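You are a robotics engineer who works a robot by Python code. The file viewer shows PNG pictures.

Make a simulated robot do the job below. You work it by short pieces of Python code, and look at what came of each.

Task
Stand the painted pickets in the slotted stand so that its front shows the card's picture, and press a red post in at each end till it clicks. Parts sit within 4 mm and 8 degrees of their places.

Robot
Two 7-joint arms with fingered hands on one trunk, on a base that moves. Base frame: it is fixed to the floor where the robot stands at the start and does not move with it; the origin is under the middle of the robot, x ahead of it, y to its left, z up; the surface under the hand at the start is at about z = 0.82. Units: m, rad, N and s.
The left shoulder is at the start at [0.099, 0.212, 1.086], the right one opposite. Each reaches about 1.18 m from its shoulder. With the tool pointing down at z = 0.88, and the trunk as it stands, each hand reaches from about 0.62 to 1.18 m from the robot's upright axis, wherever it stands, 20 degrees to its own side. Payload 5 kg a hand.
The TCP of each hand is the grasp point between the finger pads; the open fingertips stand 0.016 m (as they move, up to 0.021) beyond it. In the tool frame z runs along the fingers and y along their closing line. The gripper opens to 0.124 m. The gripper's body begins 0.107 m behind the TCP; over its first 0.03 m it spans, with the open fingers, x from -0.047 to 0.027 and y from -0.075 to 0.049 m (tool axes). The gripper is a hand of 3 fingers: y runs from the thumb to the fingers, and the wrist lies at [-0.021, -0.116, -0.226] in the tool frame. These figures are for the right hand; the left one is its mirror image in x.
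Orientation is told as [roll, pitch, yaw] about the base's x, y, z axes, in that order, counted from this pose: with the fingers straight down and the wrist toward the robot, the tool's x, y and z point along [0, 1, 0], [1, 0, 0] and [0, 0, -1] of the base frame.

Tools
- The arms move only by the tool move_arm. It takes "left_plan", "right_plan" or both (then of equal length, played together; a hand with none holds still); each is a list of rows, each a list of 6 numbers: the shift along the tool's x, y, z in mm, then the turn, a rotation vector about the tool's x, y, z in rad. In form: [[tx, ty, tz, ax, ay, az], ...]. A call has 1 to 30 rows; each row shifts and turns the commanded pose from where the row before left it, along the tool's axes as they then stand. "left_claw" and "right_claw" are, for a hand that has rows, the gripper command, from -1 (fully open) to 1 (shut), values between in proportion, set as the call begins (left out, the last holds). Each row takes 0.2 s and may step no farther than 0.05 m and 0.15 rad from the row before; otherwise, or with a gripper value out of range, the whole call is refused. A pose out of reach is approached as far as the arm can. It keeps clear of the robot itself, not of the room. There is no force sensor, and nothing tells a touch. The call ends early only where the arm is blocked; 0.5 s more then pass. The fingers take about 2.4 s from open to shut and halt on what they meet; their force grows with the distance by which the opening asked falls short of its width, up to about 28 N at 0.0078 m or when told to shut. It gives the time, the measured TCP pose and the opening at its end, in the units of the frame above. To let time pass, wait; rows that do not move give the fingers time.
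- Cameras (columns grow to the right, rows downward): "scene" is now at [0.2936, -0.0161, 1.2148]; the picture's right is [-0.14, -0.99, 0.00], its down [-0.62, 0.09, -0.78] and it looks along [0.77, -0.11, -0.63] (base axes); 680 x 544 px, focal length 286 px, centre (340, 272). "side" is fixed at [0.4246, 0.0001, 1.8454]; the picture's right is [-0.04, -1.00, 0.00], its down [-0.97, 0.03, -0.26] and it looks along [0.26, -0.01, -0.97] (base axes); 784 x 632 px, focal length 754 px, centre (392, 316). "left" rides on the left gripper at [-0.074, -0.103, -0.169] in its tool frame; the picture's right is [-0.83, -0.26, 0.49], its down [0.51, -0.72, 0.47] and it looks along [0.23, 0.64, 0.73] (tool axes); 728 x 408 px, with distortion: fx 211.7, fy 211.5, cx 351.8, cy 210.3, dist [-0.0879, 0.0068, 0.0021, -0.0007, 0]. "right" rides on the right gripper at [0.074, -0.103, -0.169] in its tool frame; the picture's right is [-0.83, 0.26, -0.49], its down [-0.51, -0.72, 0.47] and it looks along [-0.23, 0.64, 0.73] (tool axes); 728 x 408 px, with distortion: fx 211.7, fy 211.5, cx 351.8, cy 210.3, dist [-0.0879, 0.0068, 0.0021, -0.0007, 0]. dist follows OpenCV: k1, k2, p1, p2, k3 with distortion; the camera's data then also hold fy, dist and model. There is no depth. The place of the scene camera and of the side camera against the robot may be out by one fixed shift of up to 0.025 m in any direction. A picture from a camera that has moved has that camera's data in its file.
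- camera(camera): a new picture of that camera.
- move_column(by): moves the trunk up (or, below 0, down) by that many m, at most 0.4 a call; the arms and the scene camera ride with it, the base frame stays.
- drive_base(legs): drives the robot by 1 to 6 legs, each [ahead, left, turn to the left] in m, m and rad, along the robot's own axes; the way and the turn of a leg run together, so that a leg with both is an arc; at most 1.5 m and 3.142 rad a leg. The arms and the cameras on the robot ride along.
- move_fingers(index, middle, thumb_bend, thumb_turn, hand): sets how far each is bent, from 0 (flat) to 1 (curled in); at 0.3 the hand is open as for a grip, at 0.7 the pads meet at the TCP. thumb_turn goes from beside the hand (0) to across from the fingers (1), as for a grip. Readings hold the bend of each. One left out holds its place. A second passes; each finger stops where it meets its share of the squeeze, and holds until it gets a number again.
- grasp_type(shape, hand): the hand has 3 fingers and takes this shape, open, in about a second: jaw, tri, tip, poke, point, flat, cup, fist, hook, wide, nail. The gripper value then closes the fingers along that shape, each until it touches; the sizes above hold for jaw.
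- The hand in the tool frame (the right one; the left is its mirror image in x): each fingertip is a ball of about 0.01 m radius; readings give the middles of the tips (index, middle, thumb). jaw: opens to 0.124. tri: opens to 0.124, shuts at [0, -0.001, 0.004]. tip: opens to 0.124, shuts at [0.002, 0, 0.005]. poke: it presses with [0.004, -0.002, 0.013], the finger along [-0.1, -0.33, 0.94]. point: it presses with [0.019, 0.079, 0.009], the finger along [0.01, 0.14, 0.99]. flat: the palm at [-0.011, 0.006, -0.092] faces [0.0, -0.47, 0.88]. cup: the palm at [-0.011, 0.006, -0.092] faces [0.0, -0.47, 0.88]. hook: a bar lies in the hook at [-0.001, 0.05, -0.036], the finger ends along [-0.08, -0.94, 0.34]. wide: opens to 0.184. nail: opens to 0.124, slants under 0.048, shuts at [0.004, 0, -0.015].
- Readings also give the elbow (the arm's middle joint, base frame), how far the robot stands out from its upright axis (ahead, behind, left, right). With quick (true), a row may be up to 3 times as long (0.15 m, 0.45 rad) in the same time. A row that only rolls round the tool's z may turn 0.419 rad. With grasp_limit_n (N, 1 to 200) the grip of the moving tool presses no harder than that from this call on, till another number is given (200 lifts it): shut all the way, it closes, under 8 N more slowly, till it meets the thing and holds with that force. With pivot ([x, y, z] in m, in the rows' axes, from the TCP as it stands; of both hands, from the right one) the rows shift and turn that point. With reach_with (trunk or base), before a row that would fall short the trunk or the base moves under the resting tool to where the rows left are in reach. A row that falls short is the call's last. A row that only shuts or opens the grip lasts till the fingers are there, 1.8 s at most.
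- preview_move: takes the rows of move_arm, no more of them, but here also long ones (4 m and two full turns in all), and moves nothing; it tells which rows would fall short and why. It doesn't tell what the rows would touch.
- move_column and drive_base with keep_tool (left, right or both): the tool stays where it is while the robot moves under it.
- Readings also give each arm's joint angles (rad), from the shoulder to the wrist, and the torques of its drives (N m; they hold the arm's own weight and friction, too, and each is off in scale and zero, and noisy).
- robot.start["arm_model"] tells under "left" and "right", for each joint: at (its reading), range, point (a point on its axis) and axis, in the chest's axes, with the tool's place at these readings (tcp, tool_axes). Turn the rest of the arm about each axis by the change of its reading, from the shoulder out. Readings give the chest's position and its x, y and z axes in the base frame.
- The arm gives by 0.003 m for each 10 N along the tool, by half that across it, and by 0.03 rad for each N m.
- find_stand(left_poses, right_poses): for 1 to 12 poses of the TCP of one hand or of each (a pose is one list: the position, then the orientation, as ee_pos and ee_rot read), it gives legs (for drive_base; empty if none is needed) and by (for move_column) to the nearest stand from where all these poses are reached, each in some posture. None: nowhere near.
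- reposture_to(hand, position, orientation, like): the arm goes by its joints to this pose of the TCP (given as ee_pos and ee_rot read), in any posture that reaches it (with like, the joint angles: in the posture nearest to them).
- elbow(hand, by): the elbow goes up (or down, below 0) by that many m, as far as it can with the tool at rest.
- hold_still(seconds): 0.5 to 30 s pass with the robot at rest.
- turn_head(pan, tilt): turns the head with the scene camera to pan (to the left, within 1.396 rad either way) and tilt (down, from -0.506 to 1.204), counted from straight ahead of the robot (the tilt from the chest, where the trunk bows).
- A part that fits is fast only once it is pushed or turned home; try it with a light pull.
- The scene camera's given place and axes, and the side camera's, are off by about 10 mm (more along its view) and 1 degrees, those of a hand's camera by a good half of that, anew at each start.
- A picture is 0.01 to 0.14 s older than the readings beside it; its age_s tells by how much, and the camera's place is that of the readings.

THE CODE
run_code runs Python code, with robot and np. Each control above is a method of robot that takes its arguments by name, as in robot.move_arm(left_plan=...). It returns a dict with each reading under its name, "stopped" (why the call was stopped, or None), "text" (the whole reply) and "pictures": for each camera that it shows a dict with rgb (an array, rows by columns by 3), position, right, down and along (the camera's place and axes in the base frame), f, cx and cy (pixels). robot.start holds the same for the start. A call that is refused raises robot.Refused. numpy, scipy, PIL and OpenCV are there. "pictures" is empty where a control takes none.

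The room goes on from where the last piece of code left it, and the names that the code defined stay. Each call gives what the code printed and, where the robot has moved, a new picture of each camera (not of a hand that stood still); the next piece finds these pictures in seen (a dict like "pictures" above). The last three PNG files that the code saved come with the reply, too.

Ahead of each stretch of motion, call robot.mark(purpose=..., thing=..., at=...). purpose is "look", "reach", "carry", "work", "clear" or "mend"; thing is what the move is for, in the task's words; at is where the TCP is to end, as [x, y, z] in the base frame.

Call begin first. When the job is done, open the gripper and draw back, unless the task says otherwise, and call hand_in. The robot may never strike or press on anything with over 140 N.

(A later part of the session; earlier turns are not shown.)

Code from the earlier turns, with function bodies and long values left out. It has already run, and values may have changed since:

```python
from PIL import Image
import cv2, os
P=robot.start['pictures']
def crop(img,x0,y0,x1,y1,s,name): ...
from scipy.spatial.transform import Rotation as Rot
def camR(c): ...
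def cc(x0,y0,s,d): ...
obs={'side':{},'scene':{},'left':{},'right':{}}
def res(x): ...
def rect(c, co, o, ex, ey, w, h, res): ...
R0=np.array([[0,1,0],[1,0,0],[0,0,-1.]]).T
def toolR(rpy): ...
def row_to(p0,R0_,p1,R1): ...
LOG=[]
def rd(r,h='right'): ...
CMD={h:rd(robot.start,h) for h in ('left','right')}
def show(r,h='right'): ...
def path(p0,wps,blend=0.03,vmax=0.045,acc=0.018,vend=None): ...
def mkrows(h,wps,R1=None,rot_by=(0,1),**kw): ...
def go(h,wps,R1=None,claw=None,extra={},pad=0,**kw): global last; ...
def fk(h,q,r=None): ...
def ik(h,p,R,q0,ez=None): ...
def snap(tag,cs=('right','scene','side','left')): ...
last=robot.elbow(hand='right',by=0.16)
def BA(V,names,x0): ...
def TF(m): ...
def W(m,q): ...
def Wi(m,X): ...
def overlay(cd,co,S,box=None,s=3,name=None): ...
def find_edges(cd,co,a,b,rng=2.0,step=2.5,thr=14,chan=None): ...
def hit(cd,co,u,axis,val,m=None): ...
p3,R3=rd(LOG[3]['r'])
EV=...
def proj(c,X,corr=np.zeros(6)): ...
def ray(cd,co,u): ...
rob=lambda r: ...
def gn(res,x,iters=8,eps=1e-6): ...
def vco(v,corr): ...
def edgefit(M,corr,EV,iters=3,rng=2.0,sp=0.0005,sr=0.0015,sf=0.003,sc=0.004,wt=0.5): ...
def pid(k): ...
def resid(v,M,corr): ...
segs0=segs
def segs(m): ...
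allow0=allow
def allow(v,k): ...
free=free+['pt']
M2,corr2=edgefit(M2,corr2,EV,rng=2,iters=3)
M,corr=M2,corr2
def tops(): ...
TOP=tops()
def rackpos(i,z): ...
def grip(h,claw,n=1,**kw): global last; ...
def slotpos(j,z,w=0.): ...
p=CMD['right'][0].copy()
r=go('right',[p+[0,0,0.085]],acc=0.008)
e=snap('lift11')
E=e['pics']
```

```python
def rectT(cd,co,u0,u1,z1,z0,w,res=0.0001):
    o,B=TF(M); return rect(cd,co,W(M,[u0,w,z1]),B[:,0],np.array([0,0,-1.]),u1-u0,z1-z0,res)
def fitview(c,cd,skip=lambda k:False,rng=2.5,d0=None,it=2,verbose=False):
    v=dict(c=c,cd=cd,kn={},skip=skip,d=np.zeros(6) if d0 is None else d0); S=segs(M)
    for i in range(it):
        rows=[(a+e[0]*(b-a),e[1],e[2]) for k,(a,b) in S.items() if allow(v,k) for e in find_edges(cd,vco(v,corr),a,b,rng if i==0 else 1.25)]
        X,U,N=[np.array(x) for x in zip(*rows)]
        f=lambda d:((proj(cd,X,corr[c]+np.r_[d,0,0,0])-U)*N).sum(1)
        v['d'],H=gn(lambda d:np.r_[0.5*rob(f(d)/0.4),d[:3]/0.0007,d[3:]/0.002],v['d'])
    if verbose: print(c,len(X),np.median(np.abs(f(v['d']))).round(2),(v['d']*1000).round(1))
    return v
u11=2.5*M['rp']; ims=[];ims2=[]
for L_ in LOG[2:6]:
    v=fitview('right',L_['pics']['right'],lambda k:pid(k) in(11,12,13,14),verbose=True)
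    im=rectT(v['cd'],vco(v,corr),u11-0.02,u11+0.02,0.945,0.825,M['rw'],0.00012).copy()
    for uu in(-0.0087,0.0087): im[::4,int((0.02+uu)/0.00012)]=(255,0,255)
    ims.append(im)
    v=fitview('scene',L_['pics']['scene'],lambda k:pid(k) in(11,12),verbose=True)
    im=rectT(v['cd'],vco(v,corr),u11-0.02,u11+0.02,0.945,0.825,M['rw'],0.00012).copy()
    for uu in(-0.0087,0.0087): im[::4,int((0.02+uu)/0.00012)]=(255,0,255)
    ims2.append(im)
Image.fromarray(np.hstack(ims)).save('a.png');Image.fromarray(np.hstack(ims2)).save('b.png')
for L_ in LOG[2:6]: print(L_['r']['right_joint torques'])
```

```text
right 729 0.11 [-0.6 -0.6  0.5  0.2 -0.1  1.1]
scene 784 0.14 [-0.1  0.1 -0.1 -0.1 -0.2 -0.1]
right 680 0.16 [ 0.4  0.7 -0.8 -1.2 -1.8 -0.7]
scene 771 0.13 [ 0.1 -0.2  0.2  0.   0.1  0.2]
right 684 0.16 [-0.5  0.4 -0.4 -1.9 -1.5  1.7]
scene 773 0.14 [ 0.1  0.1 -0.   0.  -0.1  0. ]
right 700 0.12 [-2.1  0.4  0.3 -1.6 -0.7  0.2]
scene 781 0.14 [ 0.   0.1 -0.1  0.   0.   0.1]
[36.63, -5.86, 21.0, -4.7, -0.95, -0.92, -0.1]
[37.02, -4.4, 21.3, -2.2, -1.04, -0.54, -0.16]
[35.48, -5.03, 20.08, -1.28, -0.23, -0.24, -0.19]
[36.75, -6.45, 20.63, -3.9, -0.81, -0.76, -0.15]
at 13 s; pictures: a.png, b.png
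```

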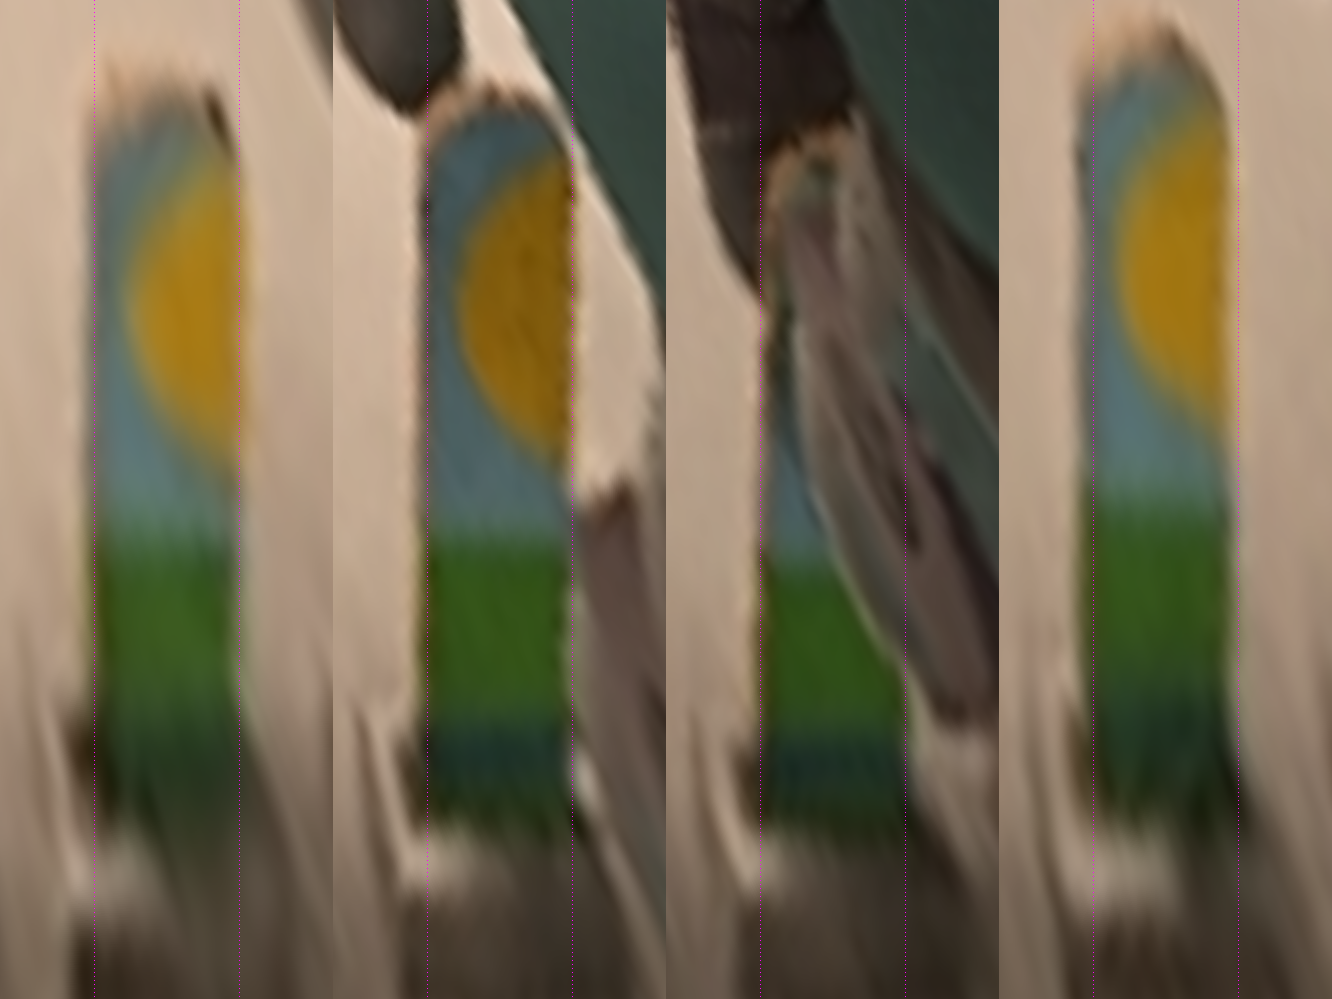

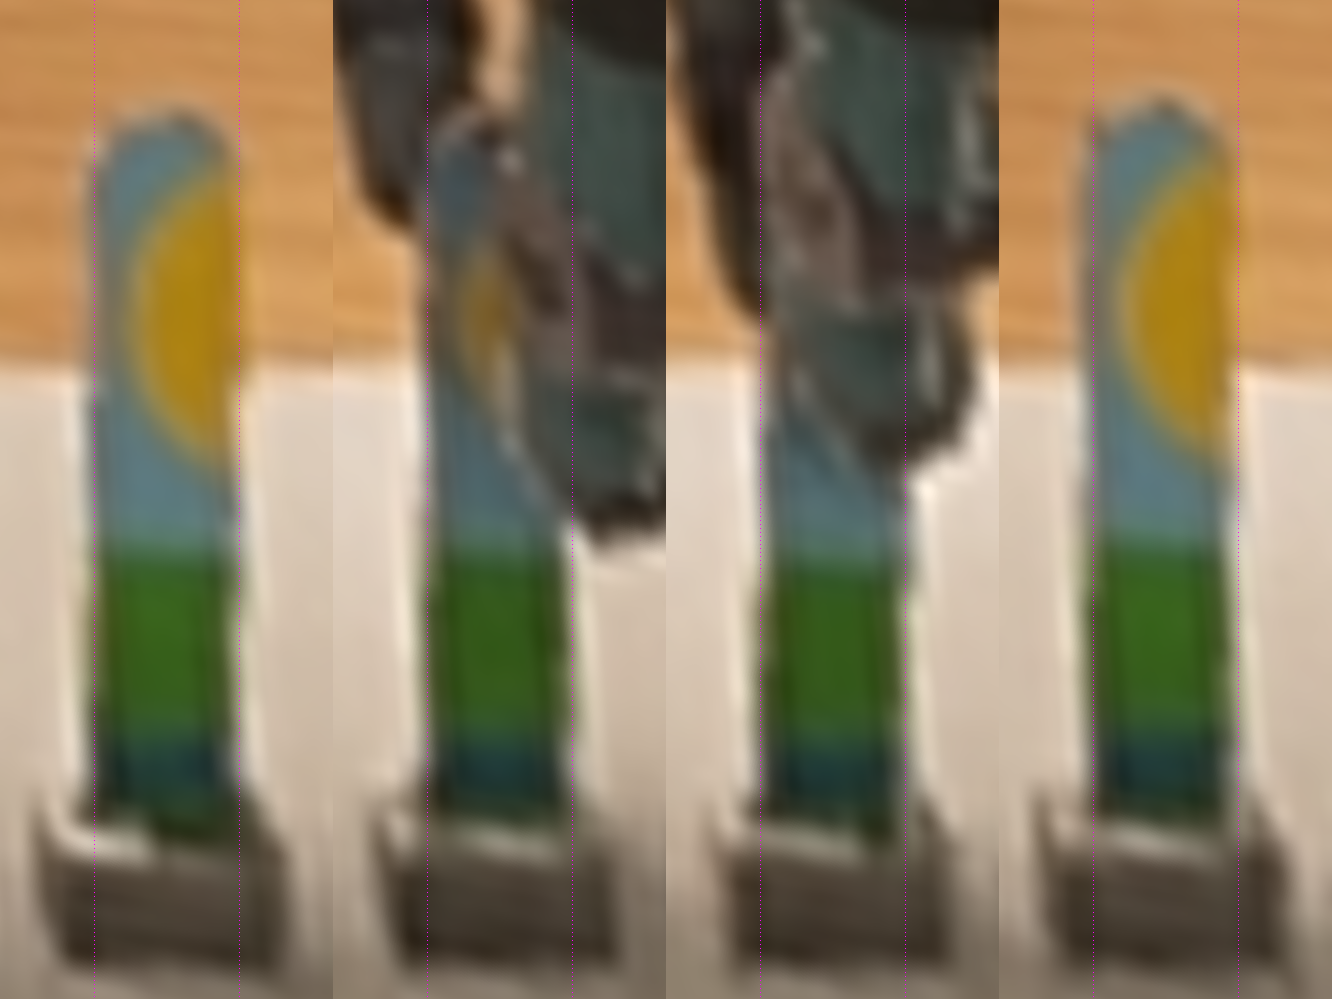

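```python
def frame_n(n):
    n=np.array(n,float)/np.linalg.norm(n); d=np.array([0,0,1.]); d-=n*(d@n); d/=np.linalg.norm(d)
    return np.c_[np.cross(n,d),n,d]     # picket axes (left, away, down) in the tool frame
def handR(Fp): return toolR([0,0,M['yaw']])@Fp.T
FP=frame_n([0.0039,0.0197,0.0010]); RG=handR(FP); PINCH=np.array([0.0020,-0.0040,0.0048])
tgt=rackpos(11,TOP[11]-0.022)-RG@PINCH; print(tgt, Rot.from_matrix(RG@R0.T).as_euler('xyz'))
robot.mark(purpose='mend',thing='picket for slot 1',at=tgt.tolist())
r=go('right',[np.r_[tgt[:2],0.955],tgt],RG,claw=0.5,acc=0.006,rot_by=(0,0.5),extra=dict(grasp_limit_n=200)); print(r['right_elbow'])
e=snap('pre11b'); E=e['pics']
v=fitview('right',E['right'],lambda k:pid(k) in(11,12,13,14),verbose=True)
p,R=rd(r);print('picket in tool',R.T@(rackpos(11,TOP[11]-0.022)-p))
overlay(E['right'],vco(v,corr),{k:v for k,v in segs(M).items() if k[:3] in('p10','p11')},(290,210,390,310),7,'a.png');
```

```text
[ 0.813  -0.1683  0.9136] [ 0.0097 -0.0488 -0.1169]
t 15.9 stop None right [ 0.8141 -0.1691  0.9142] [ 0.007 -0.047 -0.121] open 0.0297 bend [0.59, 0.93, 0.6, 1.0]
  cmd-meas mm [-1.1366  0.755  -0.6223] tips [[0.0009, 0.0253, 0.0053], [-0.0129, -0.0039, -0.0559], [-0.0004, -0.0262, 0.0038]] q [2.372, 0.843, -1.676, 1.913, -2.115, 1.307, -1.861] chest [0.0841, 0.0004, 1.0952]
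[0.4411, -0.5464, 1.1383]
right 541 0.2 [-1.6  0.1  0.2 -3.1 -0.7  0.7]
picket in tool [ 0.0026 -0.0052  0.0054]
at 16 s; pictures: scene, right, side, a.png
```

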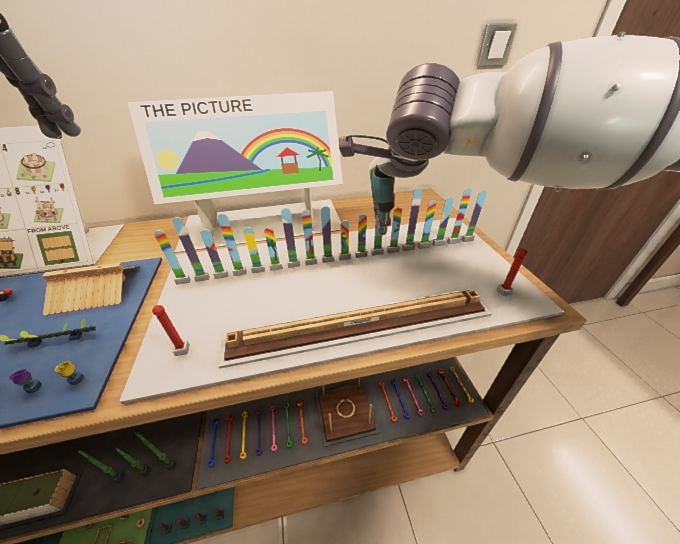

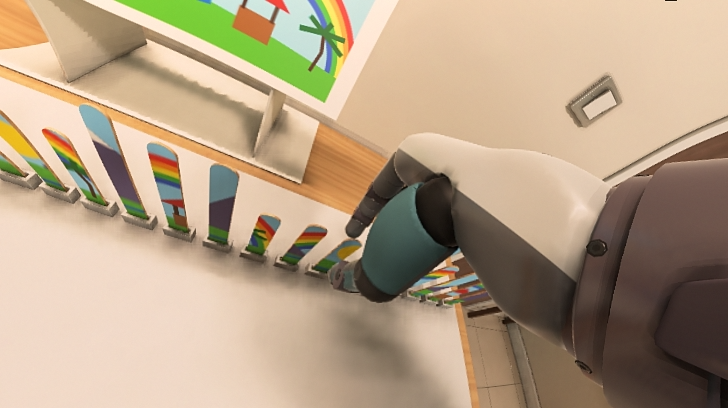

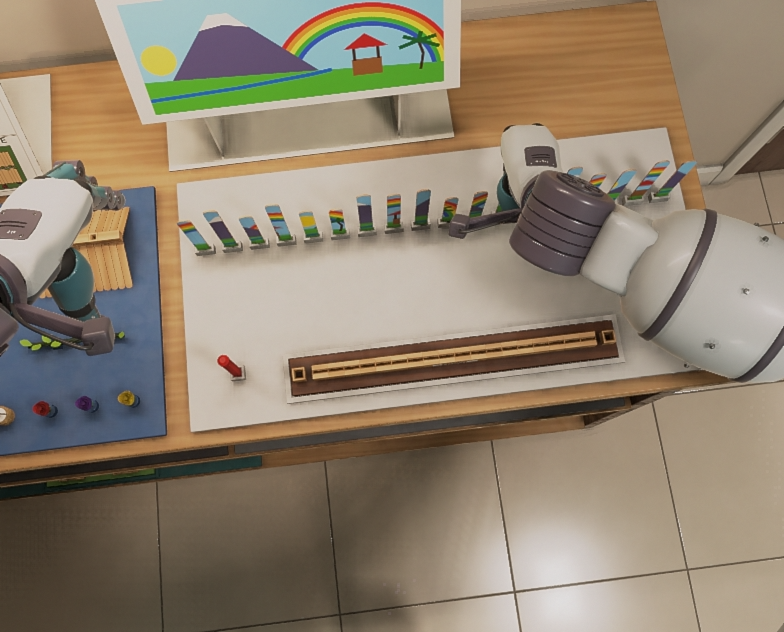

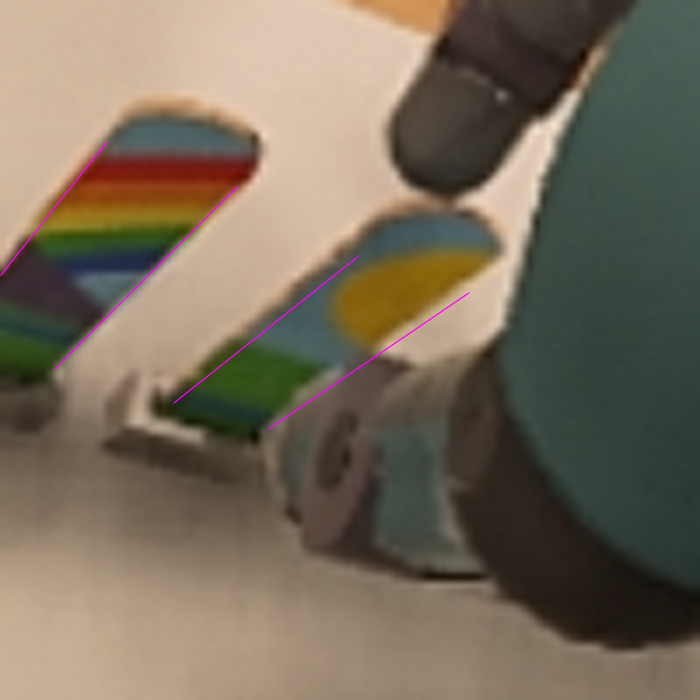

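```python
r=grip('right',1.0); print(r['right_joint torques'])
e=snap('shut11b'); E=e['pics']
v=fitview('right',E['right'],lambda k:pid(k) in(11,12,13,14),verbose=True)
overlay(E['right'],vco(v,corr),{k:v for k,v in segs(M).items() if k[:3] in('p10','p11')},(290,210,390,310),7,'a.png');
crop(E['left']['rgb'],540,70,640,170,7,'b.png')
```

```text
t 17.6 stop None right [ 0.8142 -0.1692  0.9142] [ 0.007 -0.047 -0.121] open 0.0001 bend [0.7, 0.94, 0.7, 1.0]
  cmd-meas mm [-1.2366  0.855  -0.6223] tips [[0.0041, 0.0066, 0.0048], [-0.0134, -0.0041, -0.0594], [-0.0002, -0.0106, 0.0032]] q [2.372, 0.843, -1.676, 1.911, -2.115, 1.307, -1.861] chest [0.0842, 0.0003, 1.0952]
[36.5, -4.68, 20.79, -2.6, -1.3, -0.55, -0.1]
right 543 0.19 [-1.6  0.   0.  -3.1 -0.9  0.8]
at 18 s; pictures: scene, right, side, a.png, b.png
```

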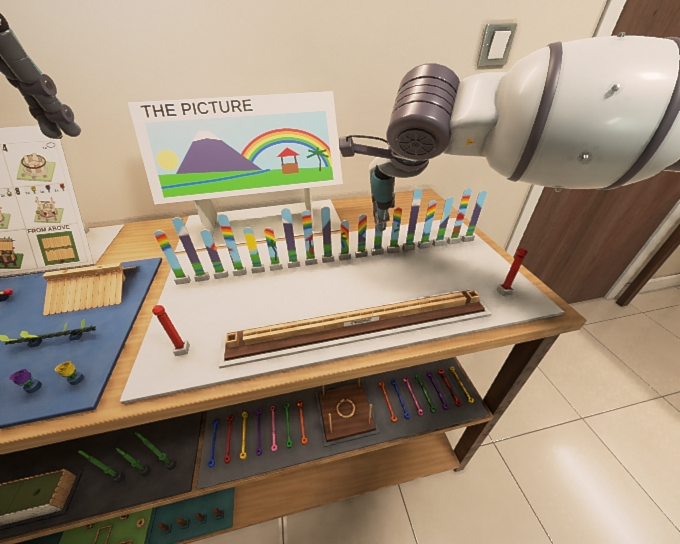

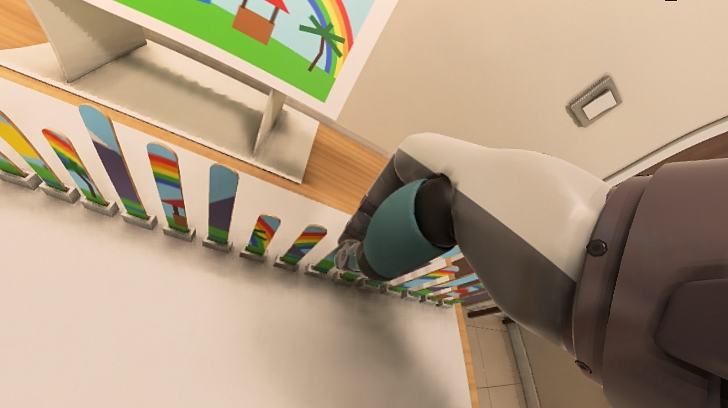

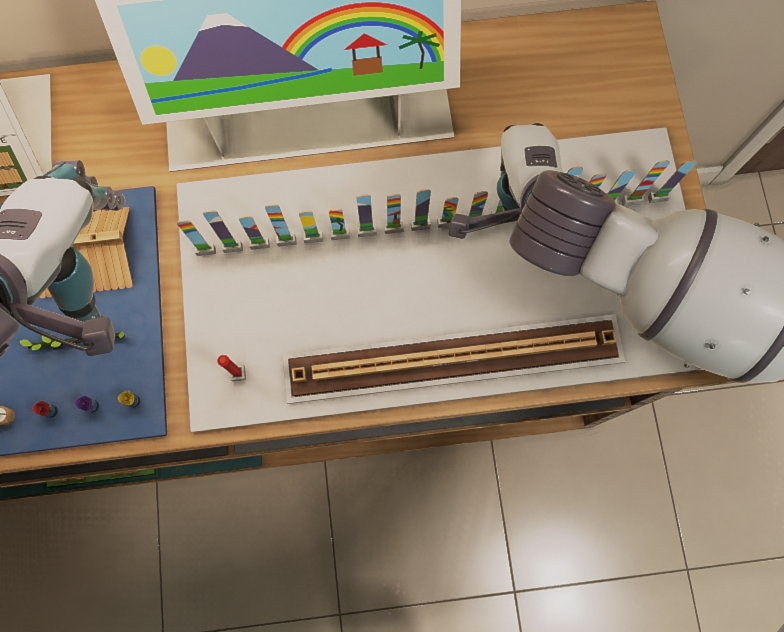

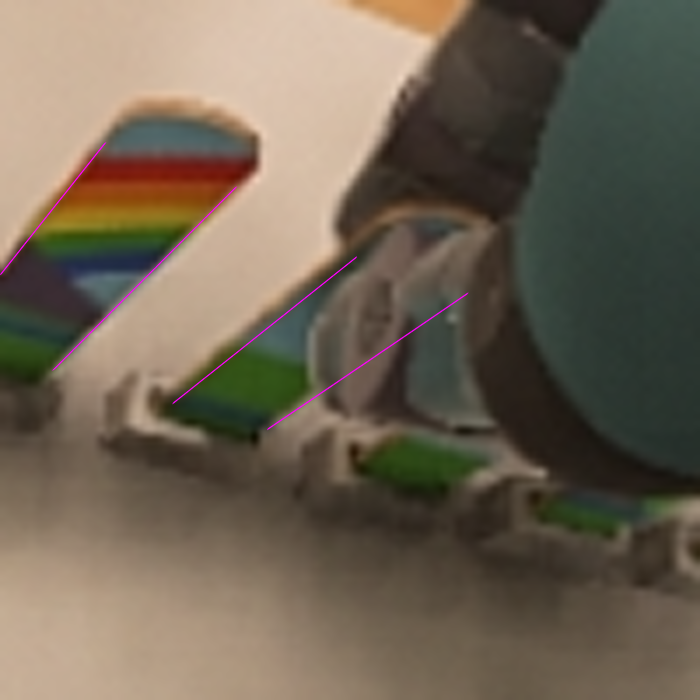

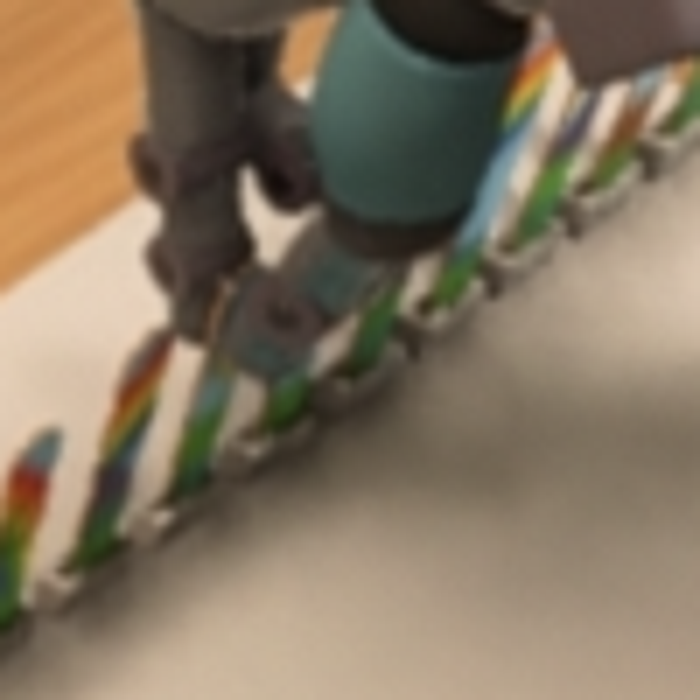

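```python
robot.mark(purpose='carry',thing='picket for slot 1',at=slotpos(0,0.93).tolist())
p=CMD['right'][0].copy(); eW=TF(M)[1][:,1]; eU=TF(M)[1][:,0]; eZ=np.array([0,0,1.])
r=go('right',[p-0.0022*eW,p-0.0022*eW+0.05*eZ],acc=0.004,blend=0.001); print(r['right_elbow'])
e=snap('lift11b'); E=e['pics']
crop(E['right']['rgb'],290,210,390,310,8,'a.png');crop(E['scene']['rgb'],350,180,420,260,10,'b.png');crop(E['left']['rgb'],540,60,640,160,7,'c.png')
```

```text
t 19.5 stop None right [ 0.8106 -0.169   0.9638] [ 0.007 -0.047 -0.121] open 0.0001 bend [0.7, 1.0, 0.71, 1.0]
  cmd-meas mm [ 0.1703  0.4818 -0.2223] tips [[0.004, 0.006, 0.0048], [-0.0127, -0.0018, -0.0714], [-0.0017, -0.0092, 0.0031]] q [2.423, 0.84, -1.63, 1.902, -2.047, 1.36, -1.902] chest [0.0842, 0.0003, 1.0953]
[0.4386, -0.5459, 1.1555]
at 20 s; pictures: scene, right, side, a.png, b.png, c.png
```

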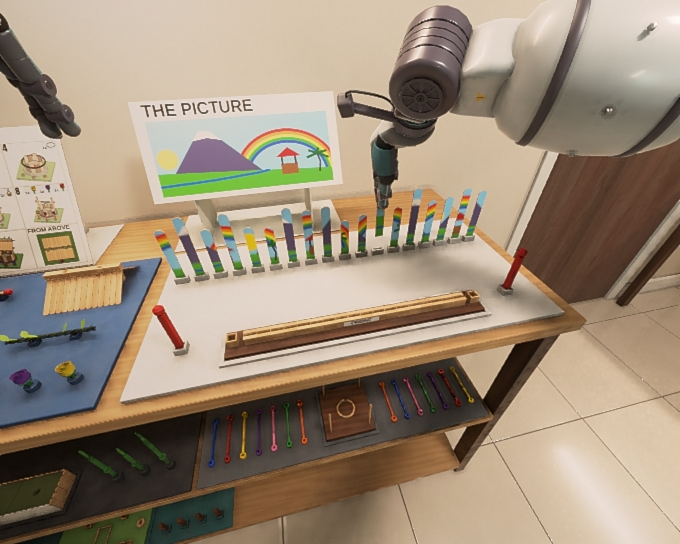

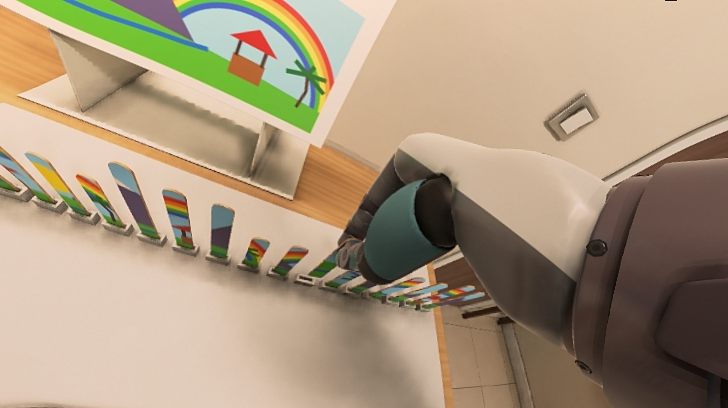

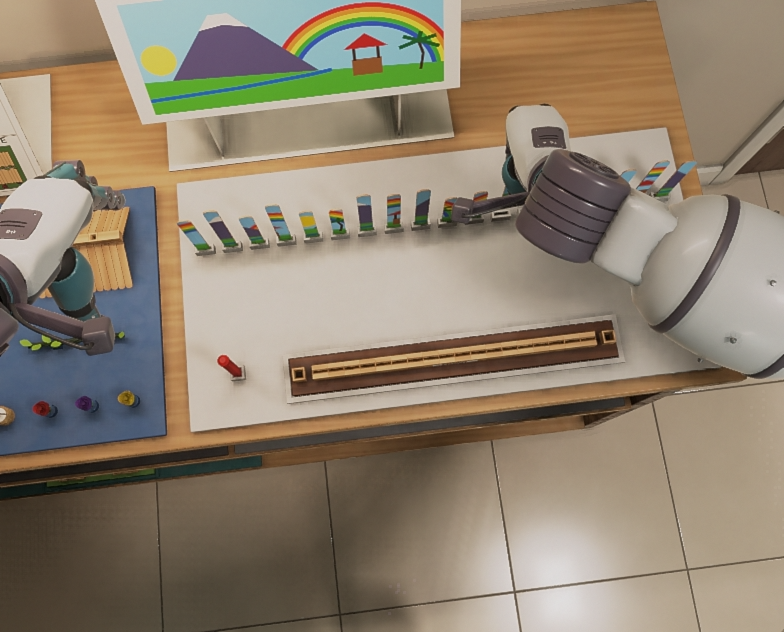

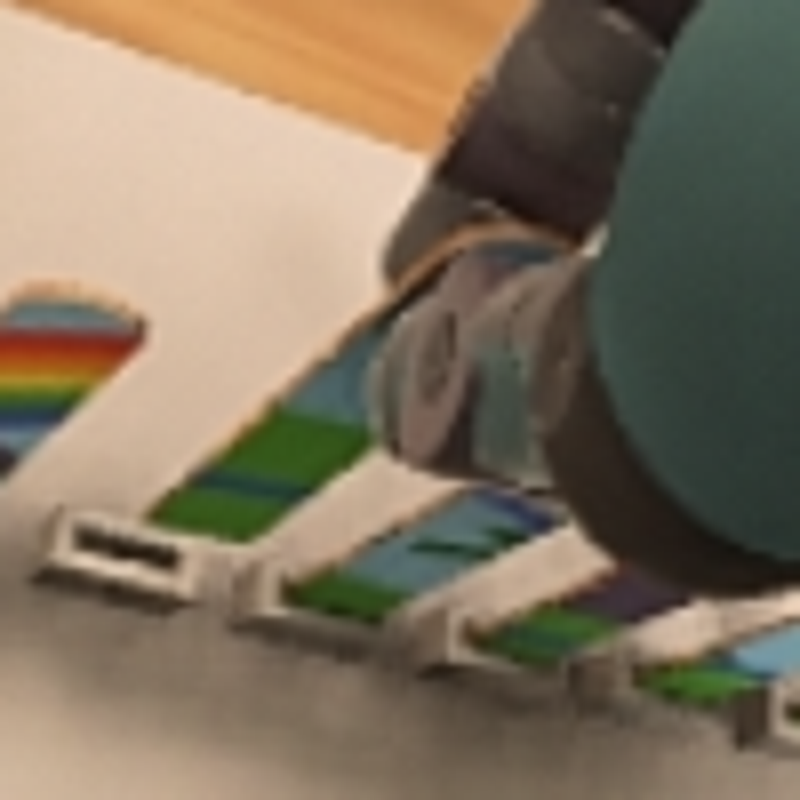

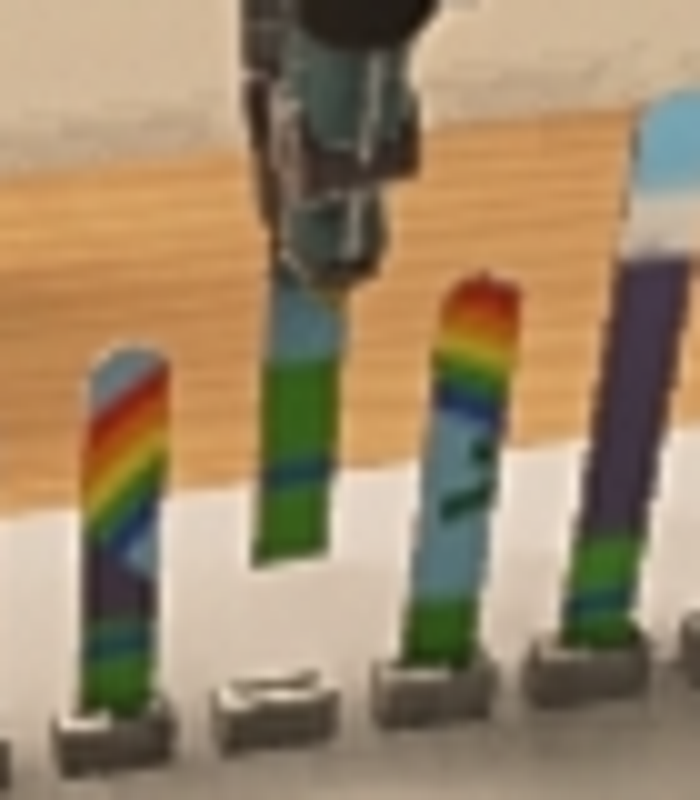

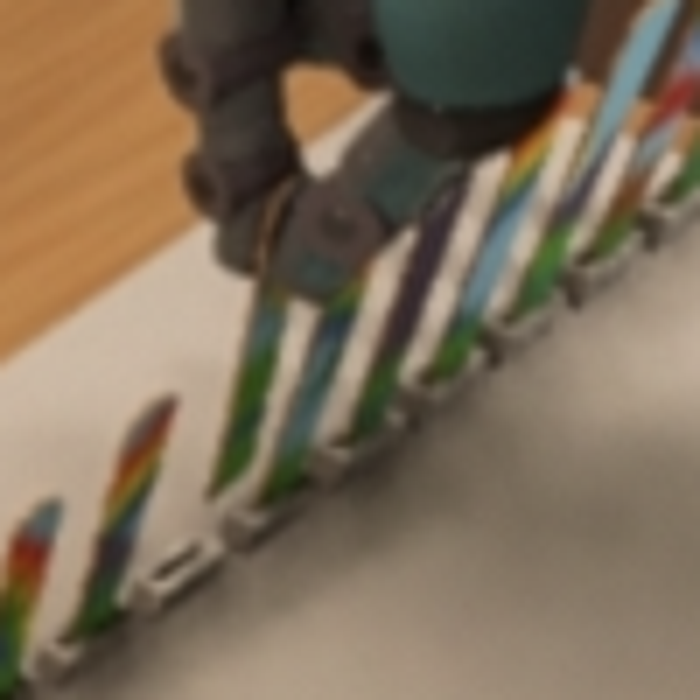

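```python
HW=0.0089
def pk_segs(o,Rp,h=0.04):
    # o: bottom centre (mid thickness); Rp columns: right, away, up
    f=o-Rp[:,1]*0.00105; a=f-Rp[:,0]*HW; b=f+Rp[:,0]*HW; up=Rp[:,2]
    return [(a+up*h,a+up*0.003),(a+Rp[:,0]*0.002,b-Rp[:,0]*0.002),(b+up*0.003,b+up*h)]
def fitpk(views,o,Rp,pinch,Lg,rngs=(4,2,1.25,1.25),h=0.04,verbose=True,zsd=0.0015):
    x=np.zeros(6); Rp0=Rp.copy(); o0=o.copy()
    pose=lambda x:(o0+x[:3],Rot.from_rotvec(x[3:]).as_matrix()@Rp0)
    for rng in rngs:
        S=pk_segs(*pose(x),h); D=[]
        for v in views:
            rows=[(k,)+e for k,(a,b) in enumerate(S) for e in find_edges(v['cd'],vco(v,corr),a,b,rng,step=1.5,thr=9,chan=(1,-1,0))]
            D.append([np.array(q) for q in zip(*rows)] if rows else None)
        def res(x,split=False):
            o,Rp=pose(x); S=np.array(pk_segs(o,Rp,h)); r=[]
            for v,d in zip(views,D):
                if d is None: r.append(np.zeros(0)); continue
                k,t,u,n,g=d; r.append(((proj(v['cd'],S[k,0]+t[:,None]*(S[k,1]-S[k,0]),vco(v,corr))-u)*n).sum(1))
            if split: return r
            q=Rp.T@(pinch-o)
            return np.concatenate([v.get('wt',0.6)*rob(a/(0.4 if rng<2 else 1.5)) for v,a in zip(views,r)]+[[q[0]/0.002,q[1]/0.0012,(q[2]-Lg)/zsd],x[3:]/0.2])
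        x,H=gn(res,x)
    o,Rp=pose(x); B=TF(M)[1]
    info=[(v['c'],[(int((d[0]==k).sum()),round(float(np.median(a[d[0]==k])),2) if (d[0]==k).any() else None) for k in range(3)]) for v,a,d in zip(views,res(x,True),D) if d is not None]
    sd=np.sqrt(np.diag(np.linalg.inv(H)))
    if verbose:
        print(' edges',info)
        print(' bottom uwz',Wi(M,o),'rot(u,w,z) deg',np.degrees(Rot.from_matrix(B.T@Rp).as_rotvec()).round(1),'pinch in picket',(Rp.T@(pinch-o)*1000).round(1),'Lg',round(Lg*1000,1),'sd',(sd*1000).round(1))
    return o,Rp,sd
def pinch_w(r,h='right'):
    p,R=rd(r,h); t=np.array(r[h+'_fingertips']); return p+R@((t[0]+t[2])/2)
def pkview(views,o,Rp,name='a.png',half=0.03,extra={},size=480,zc=0.015):
    ims=[]
    for v in views:
        co=vco(v,corr); c=proj(v['cd'],o+Rp[:,2]*zc,co)[0]; hp=int(half/np.linalg.norm(o-v['cd']['position'])*v['cd']['f'])+2
        x0,y0=int(c[0])-hp,int(c[1])-hp; Hh,Ww=v['cd']['rgb'].shape[:2]; x0=min(max(x0,0),Ww-2*hp);y0=min(max(y0,0),Hh-2*hp)
        S={f'k{i}':s_ for i,s_ in enumerate(pk_segs(o,Rp))}; S.update(extra)
        ims.append(cv2.resize(overlay(v['cd'],co,S,(x0,y0,x0+2*hp,y0+2*hp),size/2/hp),(size,size)))
    Image.fromarray(np.hstack(ims)).save(name)
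gone={11}
def mkviews(E,cur,cs=('right','scene','left'),verbose=True):
    sk=lambda k: pid(k) in gone
    vs=[fitview(c,E[c],sk,verbose=verbose) for c in cs]
    for v in vs:
        if v['c']=='left': v['wt']=0.4
    return vs
vs=mkviews(E,11); B=TF(M)[1]
Lg=TOP[11]-0.022-M['zm']; pw_=pinch_w(last)
o,Rp,sd=fitpk(vs,pw_-eZ*Lg-eW*0.002,B.copy(),pw_,Lg)
pkview(vs,o,Rp)
```

```text
right 611 0.17 [-1.3  0.1 -0.2 -1.3 -0.1 -1.1]
scene 803 0.15 [-0.  0.  0. -0.  0.  0.]
left 743 0.14 [ 0.6 -1.1  1.2  1.7  0.1  1.6]
 edges [('right', [(11, -0.04), (5, 0.11), (11, -0.01)]), ('scene', [(10, 0.23), (3, 0.25), (10, 0.6)]), ('left', [(9, 0.41), (1, -0.21), (10, -0.11)])]
 bottom uwz [0.0936 0.1889 0.8839] rot(u,w,z) deg [-3.8  2.   6.8] pinch in picket [ 1.4  0.2 76.2] Lg 77.5 sd [ 0.6  0.7  1.  21.2 17.2 23.8]
at 20 s; pictures: a.png
```

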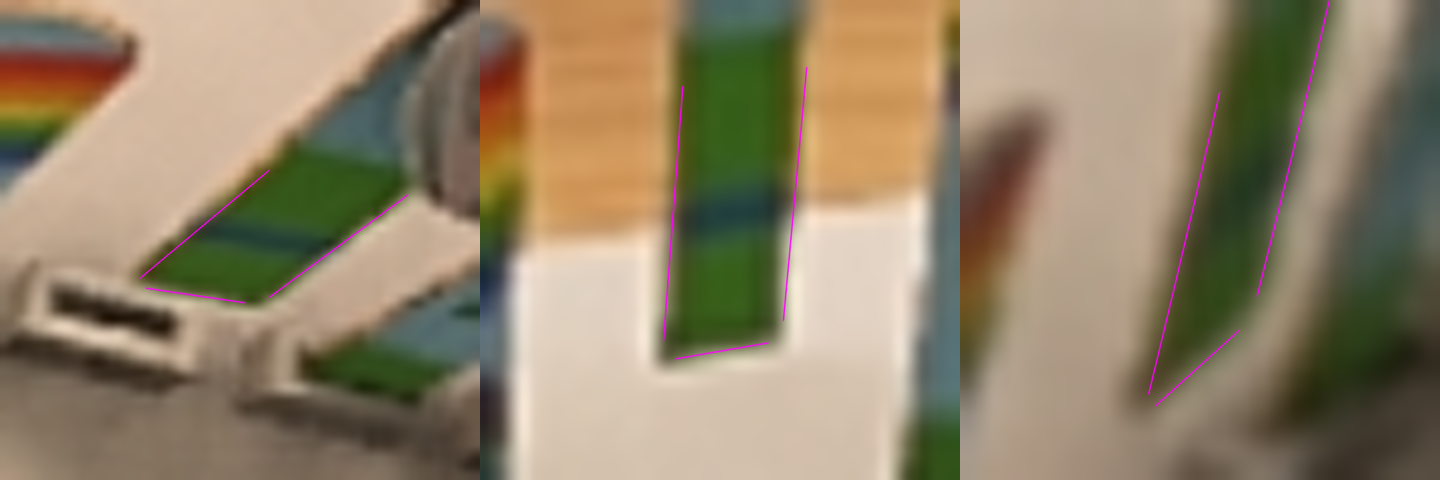

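```python
HW=0.0087
def fitpk(views,o,Rp,pinch,Lg,rngs=(4,2,1.5,1.25),h=0.04,verbose=True,zsd=0.0015,nvec=None,lat=(0.,0.002)):
    x=np.zeros(6+len(views)); Rp0=Rp.copy(); o0=o.copy()
    pose=lambda x:(o0+x[:3],Rot.from_rotvec(x[3:6]).as_matrix()@Rp0)
    for rng in rngs:
        S=pk_segs(*pose(x),h); D=[]
        for v in views:
            rows=[(k,)+e for k,(a,b) in enumerate(S) for e in find_edges(v['cd'],vco(v,corr),a,b,rng,step=1.5,thr=9,chan=(1,-1,0))]
            D.append([np.array(q) for q in zip(*rows)] if rows else None)
        def res(x,split=False):
            o,Rp=pose(x); S=np.array(pk_segs(o,Rp,h)); r=[]
            for j,(v,d) in enumerate(zip(views,D)):
                if d is None: r.append(np.zeros(0)); continue
                k,t,u,n,g=d; r.append(((proj(v['cd'],S[k,0]+t[:,None]*(S[k,1]-S[k,0]),vco(v,corr))-u)*n).sum(1)+x[6+j]*100)
            if split: return r
            q=Rp.T@(pinch-o); pr=[[(q[0]-lat[0])/lat[1],q[1]/0.001,(q[2]-Lg)/zsd],x[3:6]/0.2,x[6:]*100/0.4]
            if nvec is not None: pr.append((Rp.T@nvec)[[0,2]]/0.04)
            return np.concatenate([v.get('wt',0.6)*rob(a/(0.4 if rng<2 else 1.5)) for v,a in zip(views,r)]+pr)
        x,H=gn(res,x)
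    o,Rp=pose(x); B=TF(M)[1]
    info=[(v['c'],[(int((d[0]==k).sum()),round(float(np.median(a[d[0]==k])),2) if (d[0]==k).any() else None) for k in range(3)]) for v,a,d in zip(views,res(x,True),D) if d is not None]
    sd=np.sqrt(np.diag(np.linalg.inv(H)))[:6]
    if verbose:
        print(' edges',info,'dil',(x[6:]*100).round(2))
        print(' bottom uwz',Wi(M,o),'rot(u,w,z) deg',np.degrees(Rot.from_matrix(B.T@Rp).as_rotvec()).round(1),'pinch in picket',(Rp.T@(pinch-o)*1000).round(1),'Lg',round(Lg*1000,1),'sd',(sd*1000).round(1))
    return o,Rp,sd
def nvec_w(r,h='right'):
    p,R=rd(r,h); t=np.array(r[h+'_fingertips']); n=R@(t[0]-t[2]); return n/np.linalg.norm(n)
o,Rp,sd=fitpk(vs,o,Rp,pw_,Lg,nvec=nvec_w(last),lat=(0.001,0.001))
p,R=rd(last); oT=R.T@(o-p); RT=R.T@Rp; print(oT)
def handfor(oT,RT,target):
    R=TF(M)[1]@RT.T; return target-R@oT,R
ph,Rh=handfor(oT,RT,slotpos(0,M['zr']+0.008)); print(ph,Rot.from_matrix(Rh@R0.T).as_euler('xyz'))
p=CMD['right'][0]
r=go('right',[p-0.06*eW+0.02*eZ,ph+0.03*eZ+0.02*eW,ph],Rh,rot_by=(0.1,0.8),acc=0.014); print(r['right_elbow'])
e=snap('hover0'); E=e['pics']; vs=mkviews(E,11); p,R=rd(last)
o,Rp,sd=fitpk(vs,p+R@oT,R@RT,pinch_w(last),Lg,nvec=nvec_w(last),lat=(0.001,0.001))
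def slotlines(j):
    return {'s':(slotpos(j-0.5,M['zr']),slotpos(j+0.5,M['zr'])),'a':(slotpos(j-0.5,M['zr'],-.009),slotpos(j-0.5,M['zr'],.009)),'b':(slotpos(j+0.5,M['zr'],-.009),slotpos(j+0.5,M['zr'],.009))}
pkview(vs,o,Rp,extra=slotlines(0),zc=0.005); print(Wi(M,slotpos(0,M['zr'])))
```

```text
edges [('right', [(11, -0.03), (5, 0.3), (11, -0.06)]), ('scene', [(10, -0.12), (3, 0.02), (10, 0.18)]), ('left', [(9, 0.32), (1, -0.23), (10, -0.19)])] dil [ 0.18 -0.28  0.05]
 bottom uwz [0.0934 0.189  0.8837] rot(u,w,z) deg [-3.7  2.2  7.8] pinch in picket [ 1.3  0.3 76.4] Lg 77.5 sd [ 0.6  0.6  1.  15.2 14.5 31.5]
[ 0.0033 -0.0113  0.0797]
[0.5949 0.0905 0.9504] [-0.0136 -0.1187 -0.2547]
t 22.4 stop None right [0.5963 0.0916 0.949 ] [-0.016 -0.122 -0.258] open 0.0001 bend [0.7, 1.0, 0.71, 1.0]
  cmd-meas mm [-1.4295 -1.1382  1.3562] tips [[0.004, 0.006, 0.0048], [-0.0127, -0.0018, -0.0714], [-0.0011, -0.0078, 0.0036]] q [2.573, 0.293, -1.714, 2.194, -1.946, 1.759, -1.033] chest [0.0826, 0.0008, 1.0965]
[0.5369, -0.3139, 1.2474]
right 590 0.13 [-0.3 -0.4 -2.5  3.7  2.3  0.4]
scene 534 0.15 [ 0.1  0.1 -0.6  0.  -0.1 -0.1]
left 709 0.14 [ 0.6 -1.1  0.7  1.5  0.1  1.5]
 edges [('right', [(11, 0.01), (5, 0.54), (12, -0.23)]), ('scene', [(11, 0.03), (5, 0.1), (10, 0.28)]), ('left', [(3, -0.69), (2, -0.45), (0, None)])] dil [ 0.18 -0.38  0.14]
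 bottom uwz [-0.1808  0.0003  0.8694] rot(u,w,z) deg [-0.6  0.2 -1.1] pinch in picket [ 1.2  1.6 75.3] Lg 77.5 sd [ 0.4  0.3  0.8 13.  13.3 32.3]
[-0.1796  0.      0.8618]
at 22 s; pictures: scene, right, side, a.png
```

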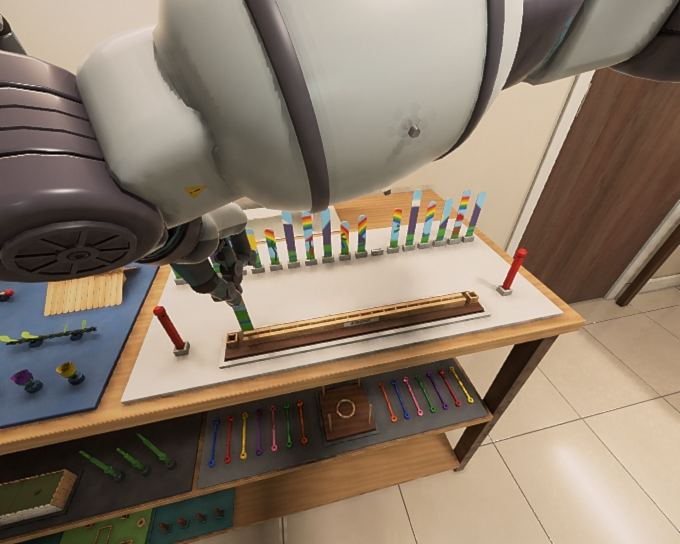

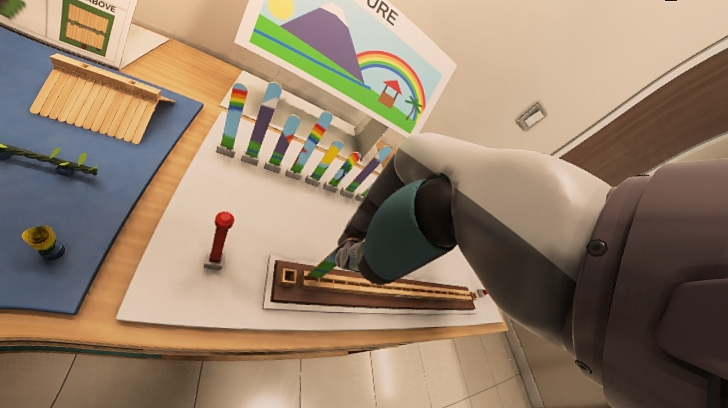

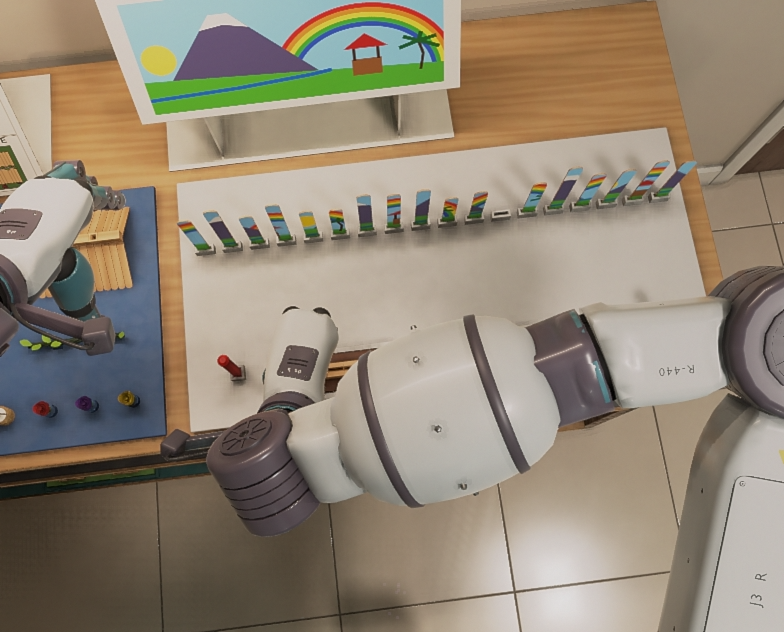

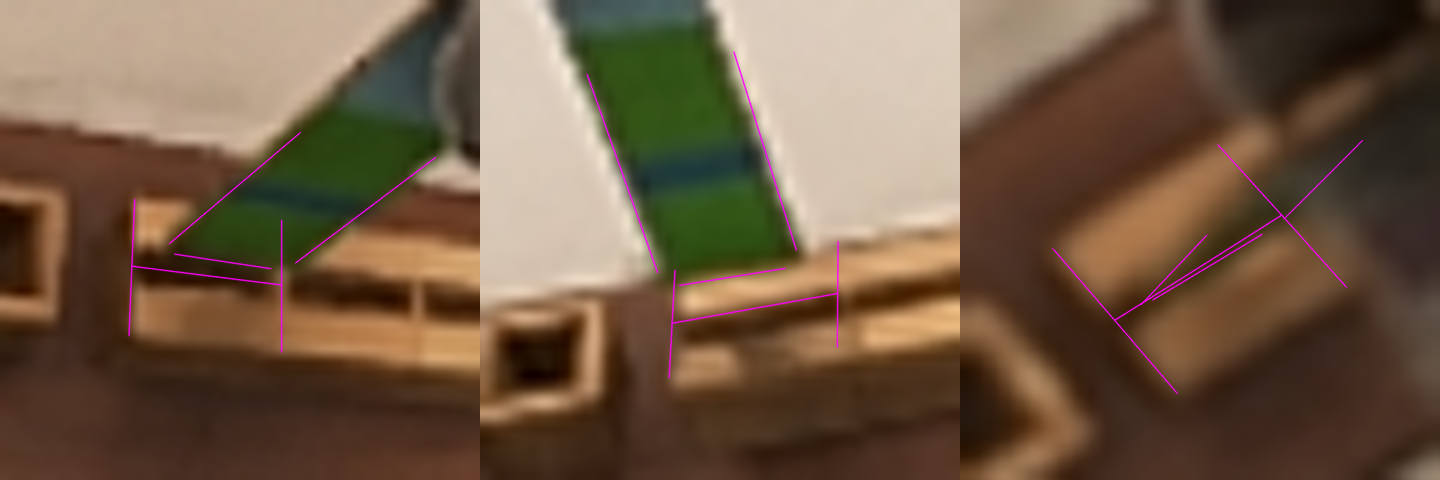

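```python
def kn_right(L_): 
    p,R=rd(L_['r']); return p+R@np.array(L_['r']['right_fingertips'][0])
tagd={L_['tag']:L_ for L_ in LOG}
EV=EV[:8]+[dict(c='right',cd=tagd['pre11b']['pics']['right'],kn={},skip=lambda k:pid(k)>=11 or k[0]=='r'),
    dict(c='right',cd=tagd['hover0']['pics']['right'],kn={},skip=lambda k:pid(k)>=7,d=vs[0]['d']),
    dict(c='scene',cd=tagd['hover0']['pics']['scene'],kn={},skip=lambda k:0<=pid(k)<=4 or pid(k)==11 or k[0]=='c')]
allow1=allow
def allow(v,k):
    if k in('rL','rR') and v['c']!='scene' and not('skip' in v and v['skip'](k)):
        uc=v.setdefault('uc',Wi(M,v['cd']['position'])[0]); return abs(uc-(-0.19 if k=='rL' else 0.19))<0.16 or v['c']=='side'
    return allow1(v,k)
M3,corr3=edgefit(M,corr,EV,rng=2,iters=3,sp=0.0006)
```

```text
side 810 0.13 [-0.  -0.   0.  -0.2 -0.   0.1] []
scene 813 0.14 [ 0.1  0.1  0.  -0.  -0.   0.1] []
left 637 0.11 [-0.1 -0.1  0.1 -0.   0.2  0.2] []
right 711 0.1 [ 0.1 -0.3  0.9 -0.4  1.6 -0.7] []
right 701 0.11 [-0.4 -0.4  0.9 -0.1 -0.4  0.9] [('i', [0.06, 0.24])]
scene 827 0.14 [-0.1  0.1  0.  -0.1 -0.2 -0.1] [('i', [0.37, 0.22]), ('th', [-0.27, 0.02])]
right 605 0.15 [ 0.9  0.8 -0.8 -1.2 -1.9 -0.9] [('i', [0.0, -0.24])]
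scene 769 0.14 [ 0.  -0.2  0.3  0.1  0.1  0.2] [('th', [-0.33, -0.19])]
right 453 0.17 [-1.   0.5  0.3 -1.8 -1.4  0.5] []
right 570 0.11 [ 0.4 -0.7 -1.3  3.1  2.3  0.1] []
scene 496 0.14 [ 0.   0.1 -0.4  0.   0.  -0. ] []
{'x0': 0.6084, 'y0': -0.0861, 'yaw': 0.0784, 'zm': 0.8317, 'mul': -0.36, 'mur': 0.361, 'mwf': 0.304, 'cu': -0.161, 'cw': 0.3462, 'cz': 0.9546, 'ct': 0.4485, 'cW': 0.378, 'cH': 0.1499, 'cyaw': 0.006, 'ru': 0.0001, 'rw': 0.193, 'rp': 0.0381, 'pw': 0.0087, 'zr': 0.8622, 'rl': 0.1897, 'rhw': 0.0091, 'zb': 0.8426, 'bl': 0.221, 'bw': 0.0264, 'sl': 0.206, 'sh': 0.009, 'zs': 0.858, 'a1': -0.7861, 'a2': -0.5795, 'a3': -0.2236, 'a4': 0.1093, 'a5': 0.3157, 'a6': 0.2653, 'pt': 0.0021}
side [ -2.4  -0.7   2.1 -21.6  -0.4   8.8  -0.3  -0.   -0.2]
scene [ -1.4  -0.3  -4.1  -3.  -11.9  14.9  -3.6  -0.1   0.4]
left [-4.6 -4.6  9.9 -0.3  4.6  5.  -0.2 -2.5 -2.7]
right [  5.2   2.8   0.5 -12.7   5.2  -1.2  -4.2  -1.3  -0.8]
sd mm {'x0': np.float64(0.84), 'y0': np.float64(0.65), 'yaw': np.float64(1.85), 'zm': np.float64(0.79)}
at 22 s; pictures: none, as the robot has not moved
```

```python
M,corr=M3,corr3; TOP=tops(); B=TF(M)[1]; eU,eW=B[:,0],B[:,1]
vs=mkviews(E,11,('right','scene'))
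o,Rp,sd=fitpk(vs,o,Rp,pinch_w(last),Lg,nvec=nvec_w(last),lat=(0.001,0.001),zsd=0.002)
d=slotpos(0,M['zr']+0.002)-o; print(d@B)
r=go('right',[CMD['right'][0]+d],acc=0.004)
e=snap('mouth0'); E=e['pics']; vs=mkviews(E,11,('right','scene','left'))
o,Rp,sd=fitpk(vs[:2],o+d,Rp,pinch_w(last),Lg,nvec=nvec_w(last),lat=(0.001,0.001),zsd=0.002)
pkview(vs,o,Rp,extra=slotlines(0),zc=0.005,half=0.022); print(Wi(M,slotpos(0,M['zr'])))
```

```text
right 586 0.11 [ 0.3 -0.6 -1.3  3.2  2.6  0.1]
scene 534 0.14 [ 0.1  0.1 -0.4 -0.  -0.1 -0.1]
 edges [('right', [(11, -0.02), (5, 0.44), (12, -0.21)]), ('scene', [(11, 0.0), (5, -0.02), (11, 0.21)])] dil [ 0.18 -0.42]
 bottom uwz [-0.1802  0.0005  0.8696] rot(u,w,z) deg [-0.  -0.4 -1. ] pinch in picket [ 1.1  1.4 75.1] Lg 77.5 sd [ 0.4  0.3  0.8 12.6 13.3 32.3]
[ 0.0011 -0.0005 -0.0055]
t 23.1 stop None right [0.5956 0.09   0.9451] [-0.015 -0.119 -0.257] open 0.0001 bend [0.7, 1.0, 0.71, 1.0]
  cmd-meas mm [-1.1305 -0.6302 -0.2073] tips [[0.004, 0.006, 0.0048], [-0.0127, -0.0018, -0.0714], [-0.0011, -0.0078, 0.0036]] q [2.567, 0.295, -1.717, 2.199, -1.95, 1.759, -1.028] chest [0.0823, 0.0009, 1.0965]
right 598 0.12 [-0.4 -0.1 -1.2  1.3  1.1 -2.5]
scene 537 0.14 [ 0.   0.  -0.  -0.1  0.  -0.1]
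left 723 0.14 [ 0.6 -1.2  1.   1.6  0.1  1.6]
 edges [('right', [(11, -0.01), (6, 0.55), (12, -0.14)]), ('scene', [(11, -0.02), (5, -0.0), (11, 0.59)])] dil [ 0.29 -0.28]
 bottom uwz [-0.1794 -0.0006  0.865 ] rot(u,w,z) deg [-0.4 -0.1 -0.8] pinch in picket [ 1.4  1.1 75.8] Lg 77.5 sd [ 0.4  0.4  0.8 13.  13.5 31. ]
[-0.1791  0.      0.8622]
at 23 s; pictures: scene, right, side, a.png
```

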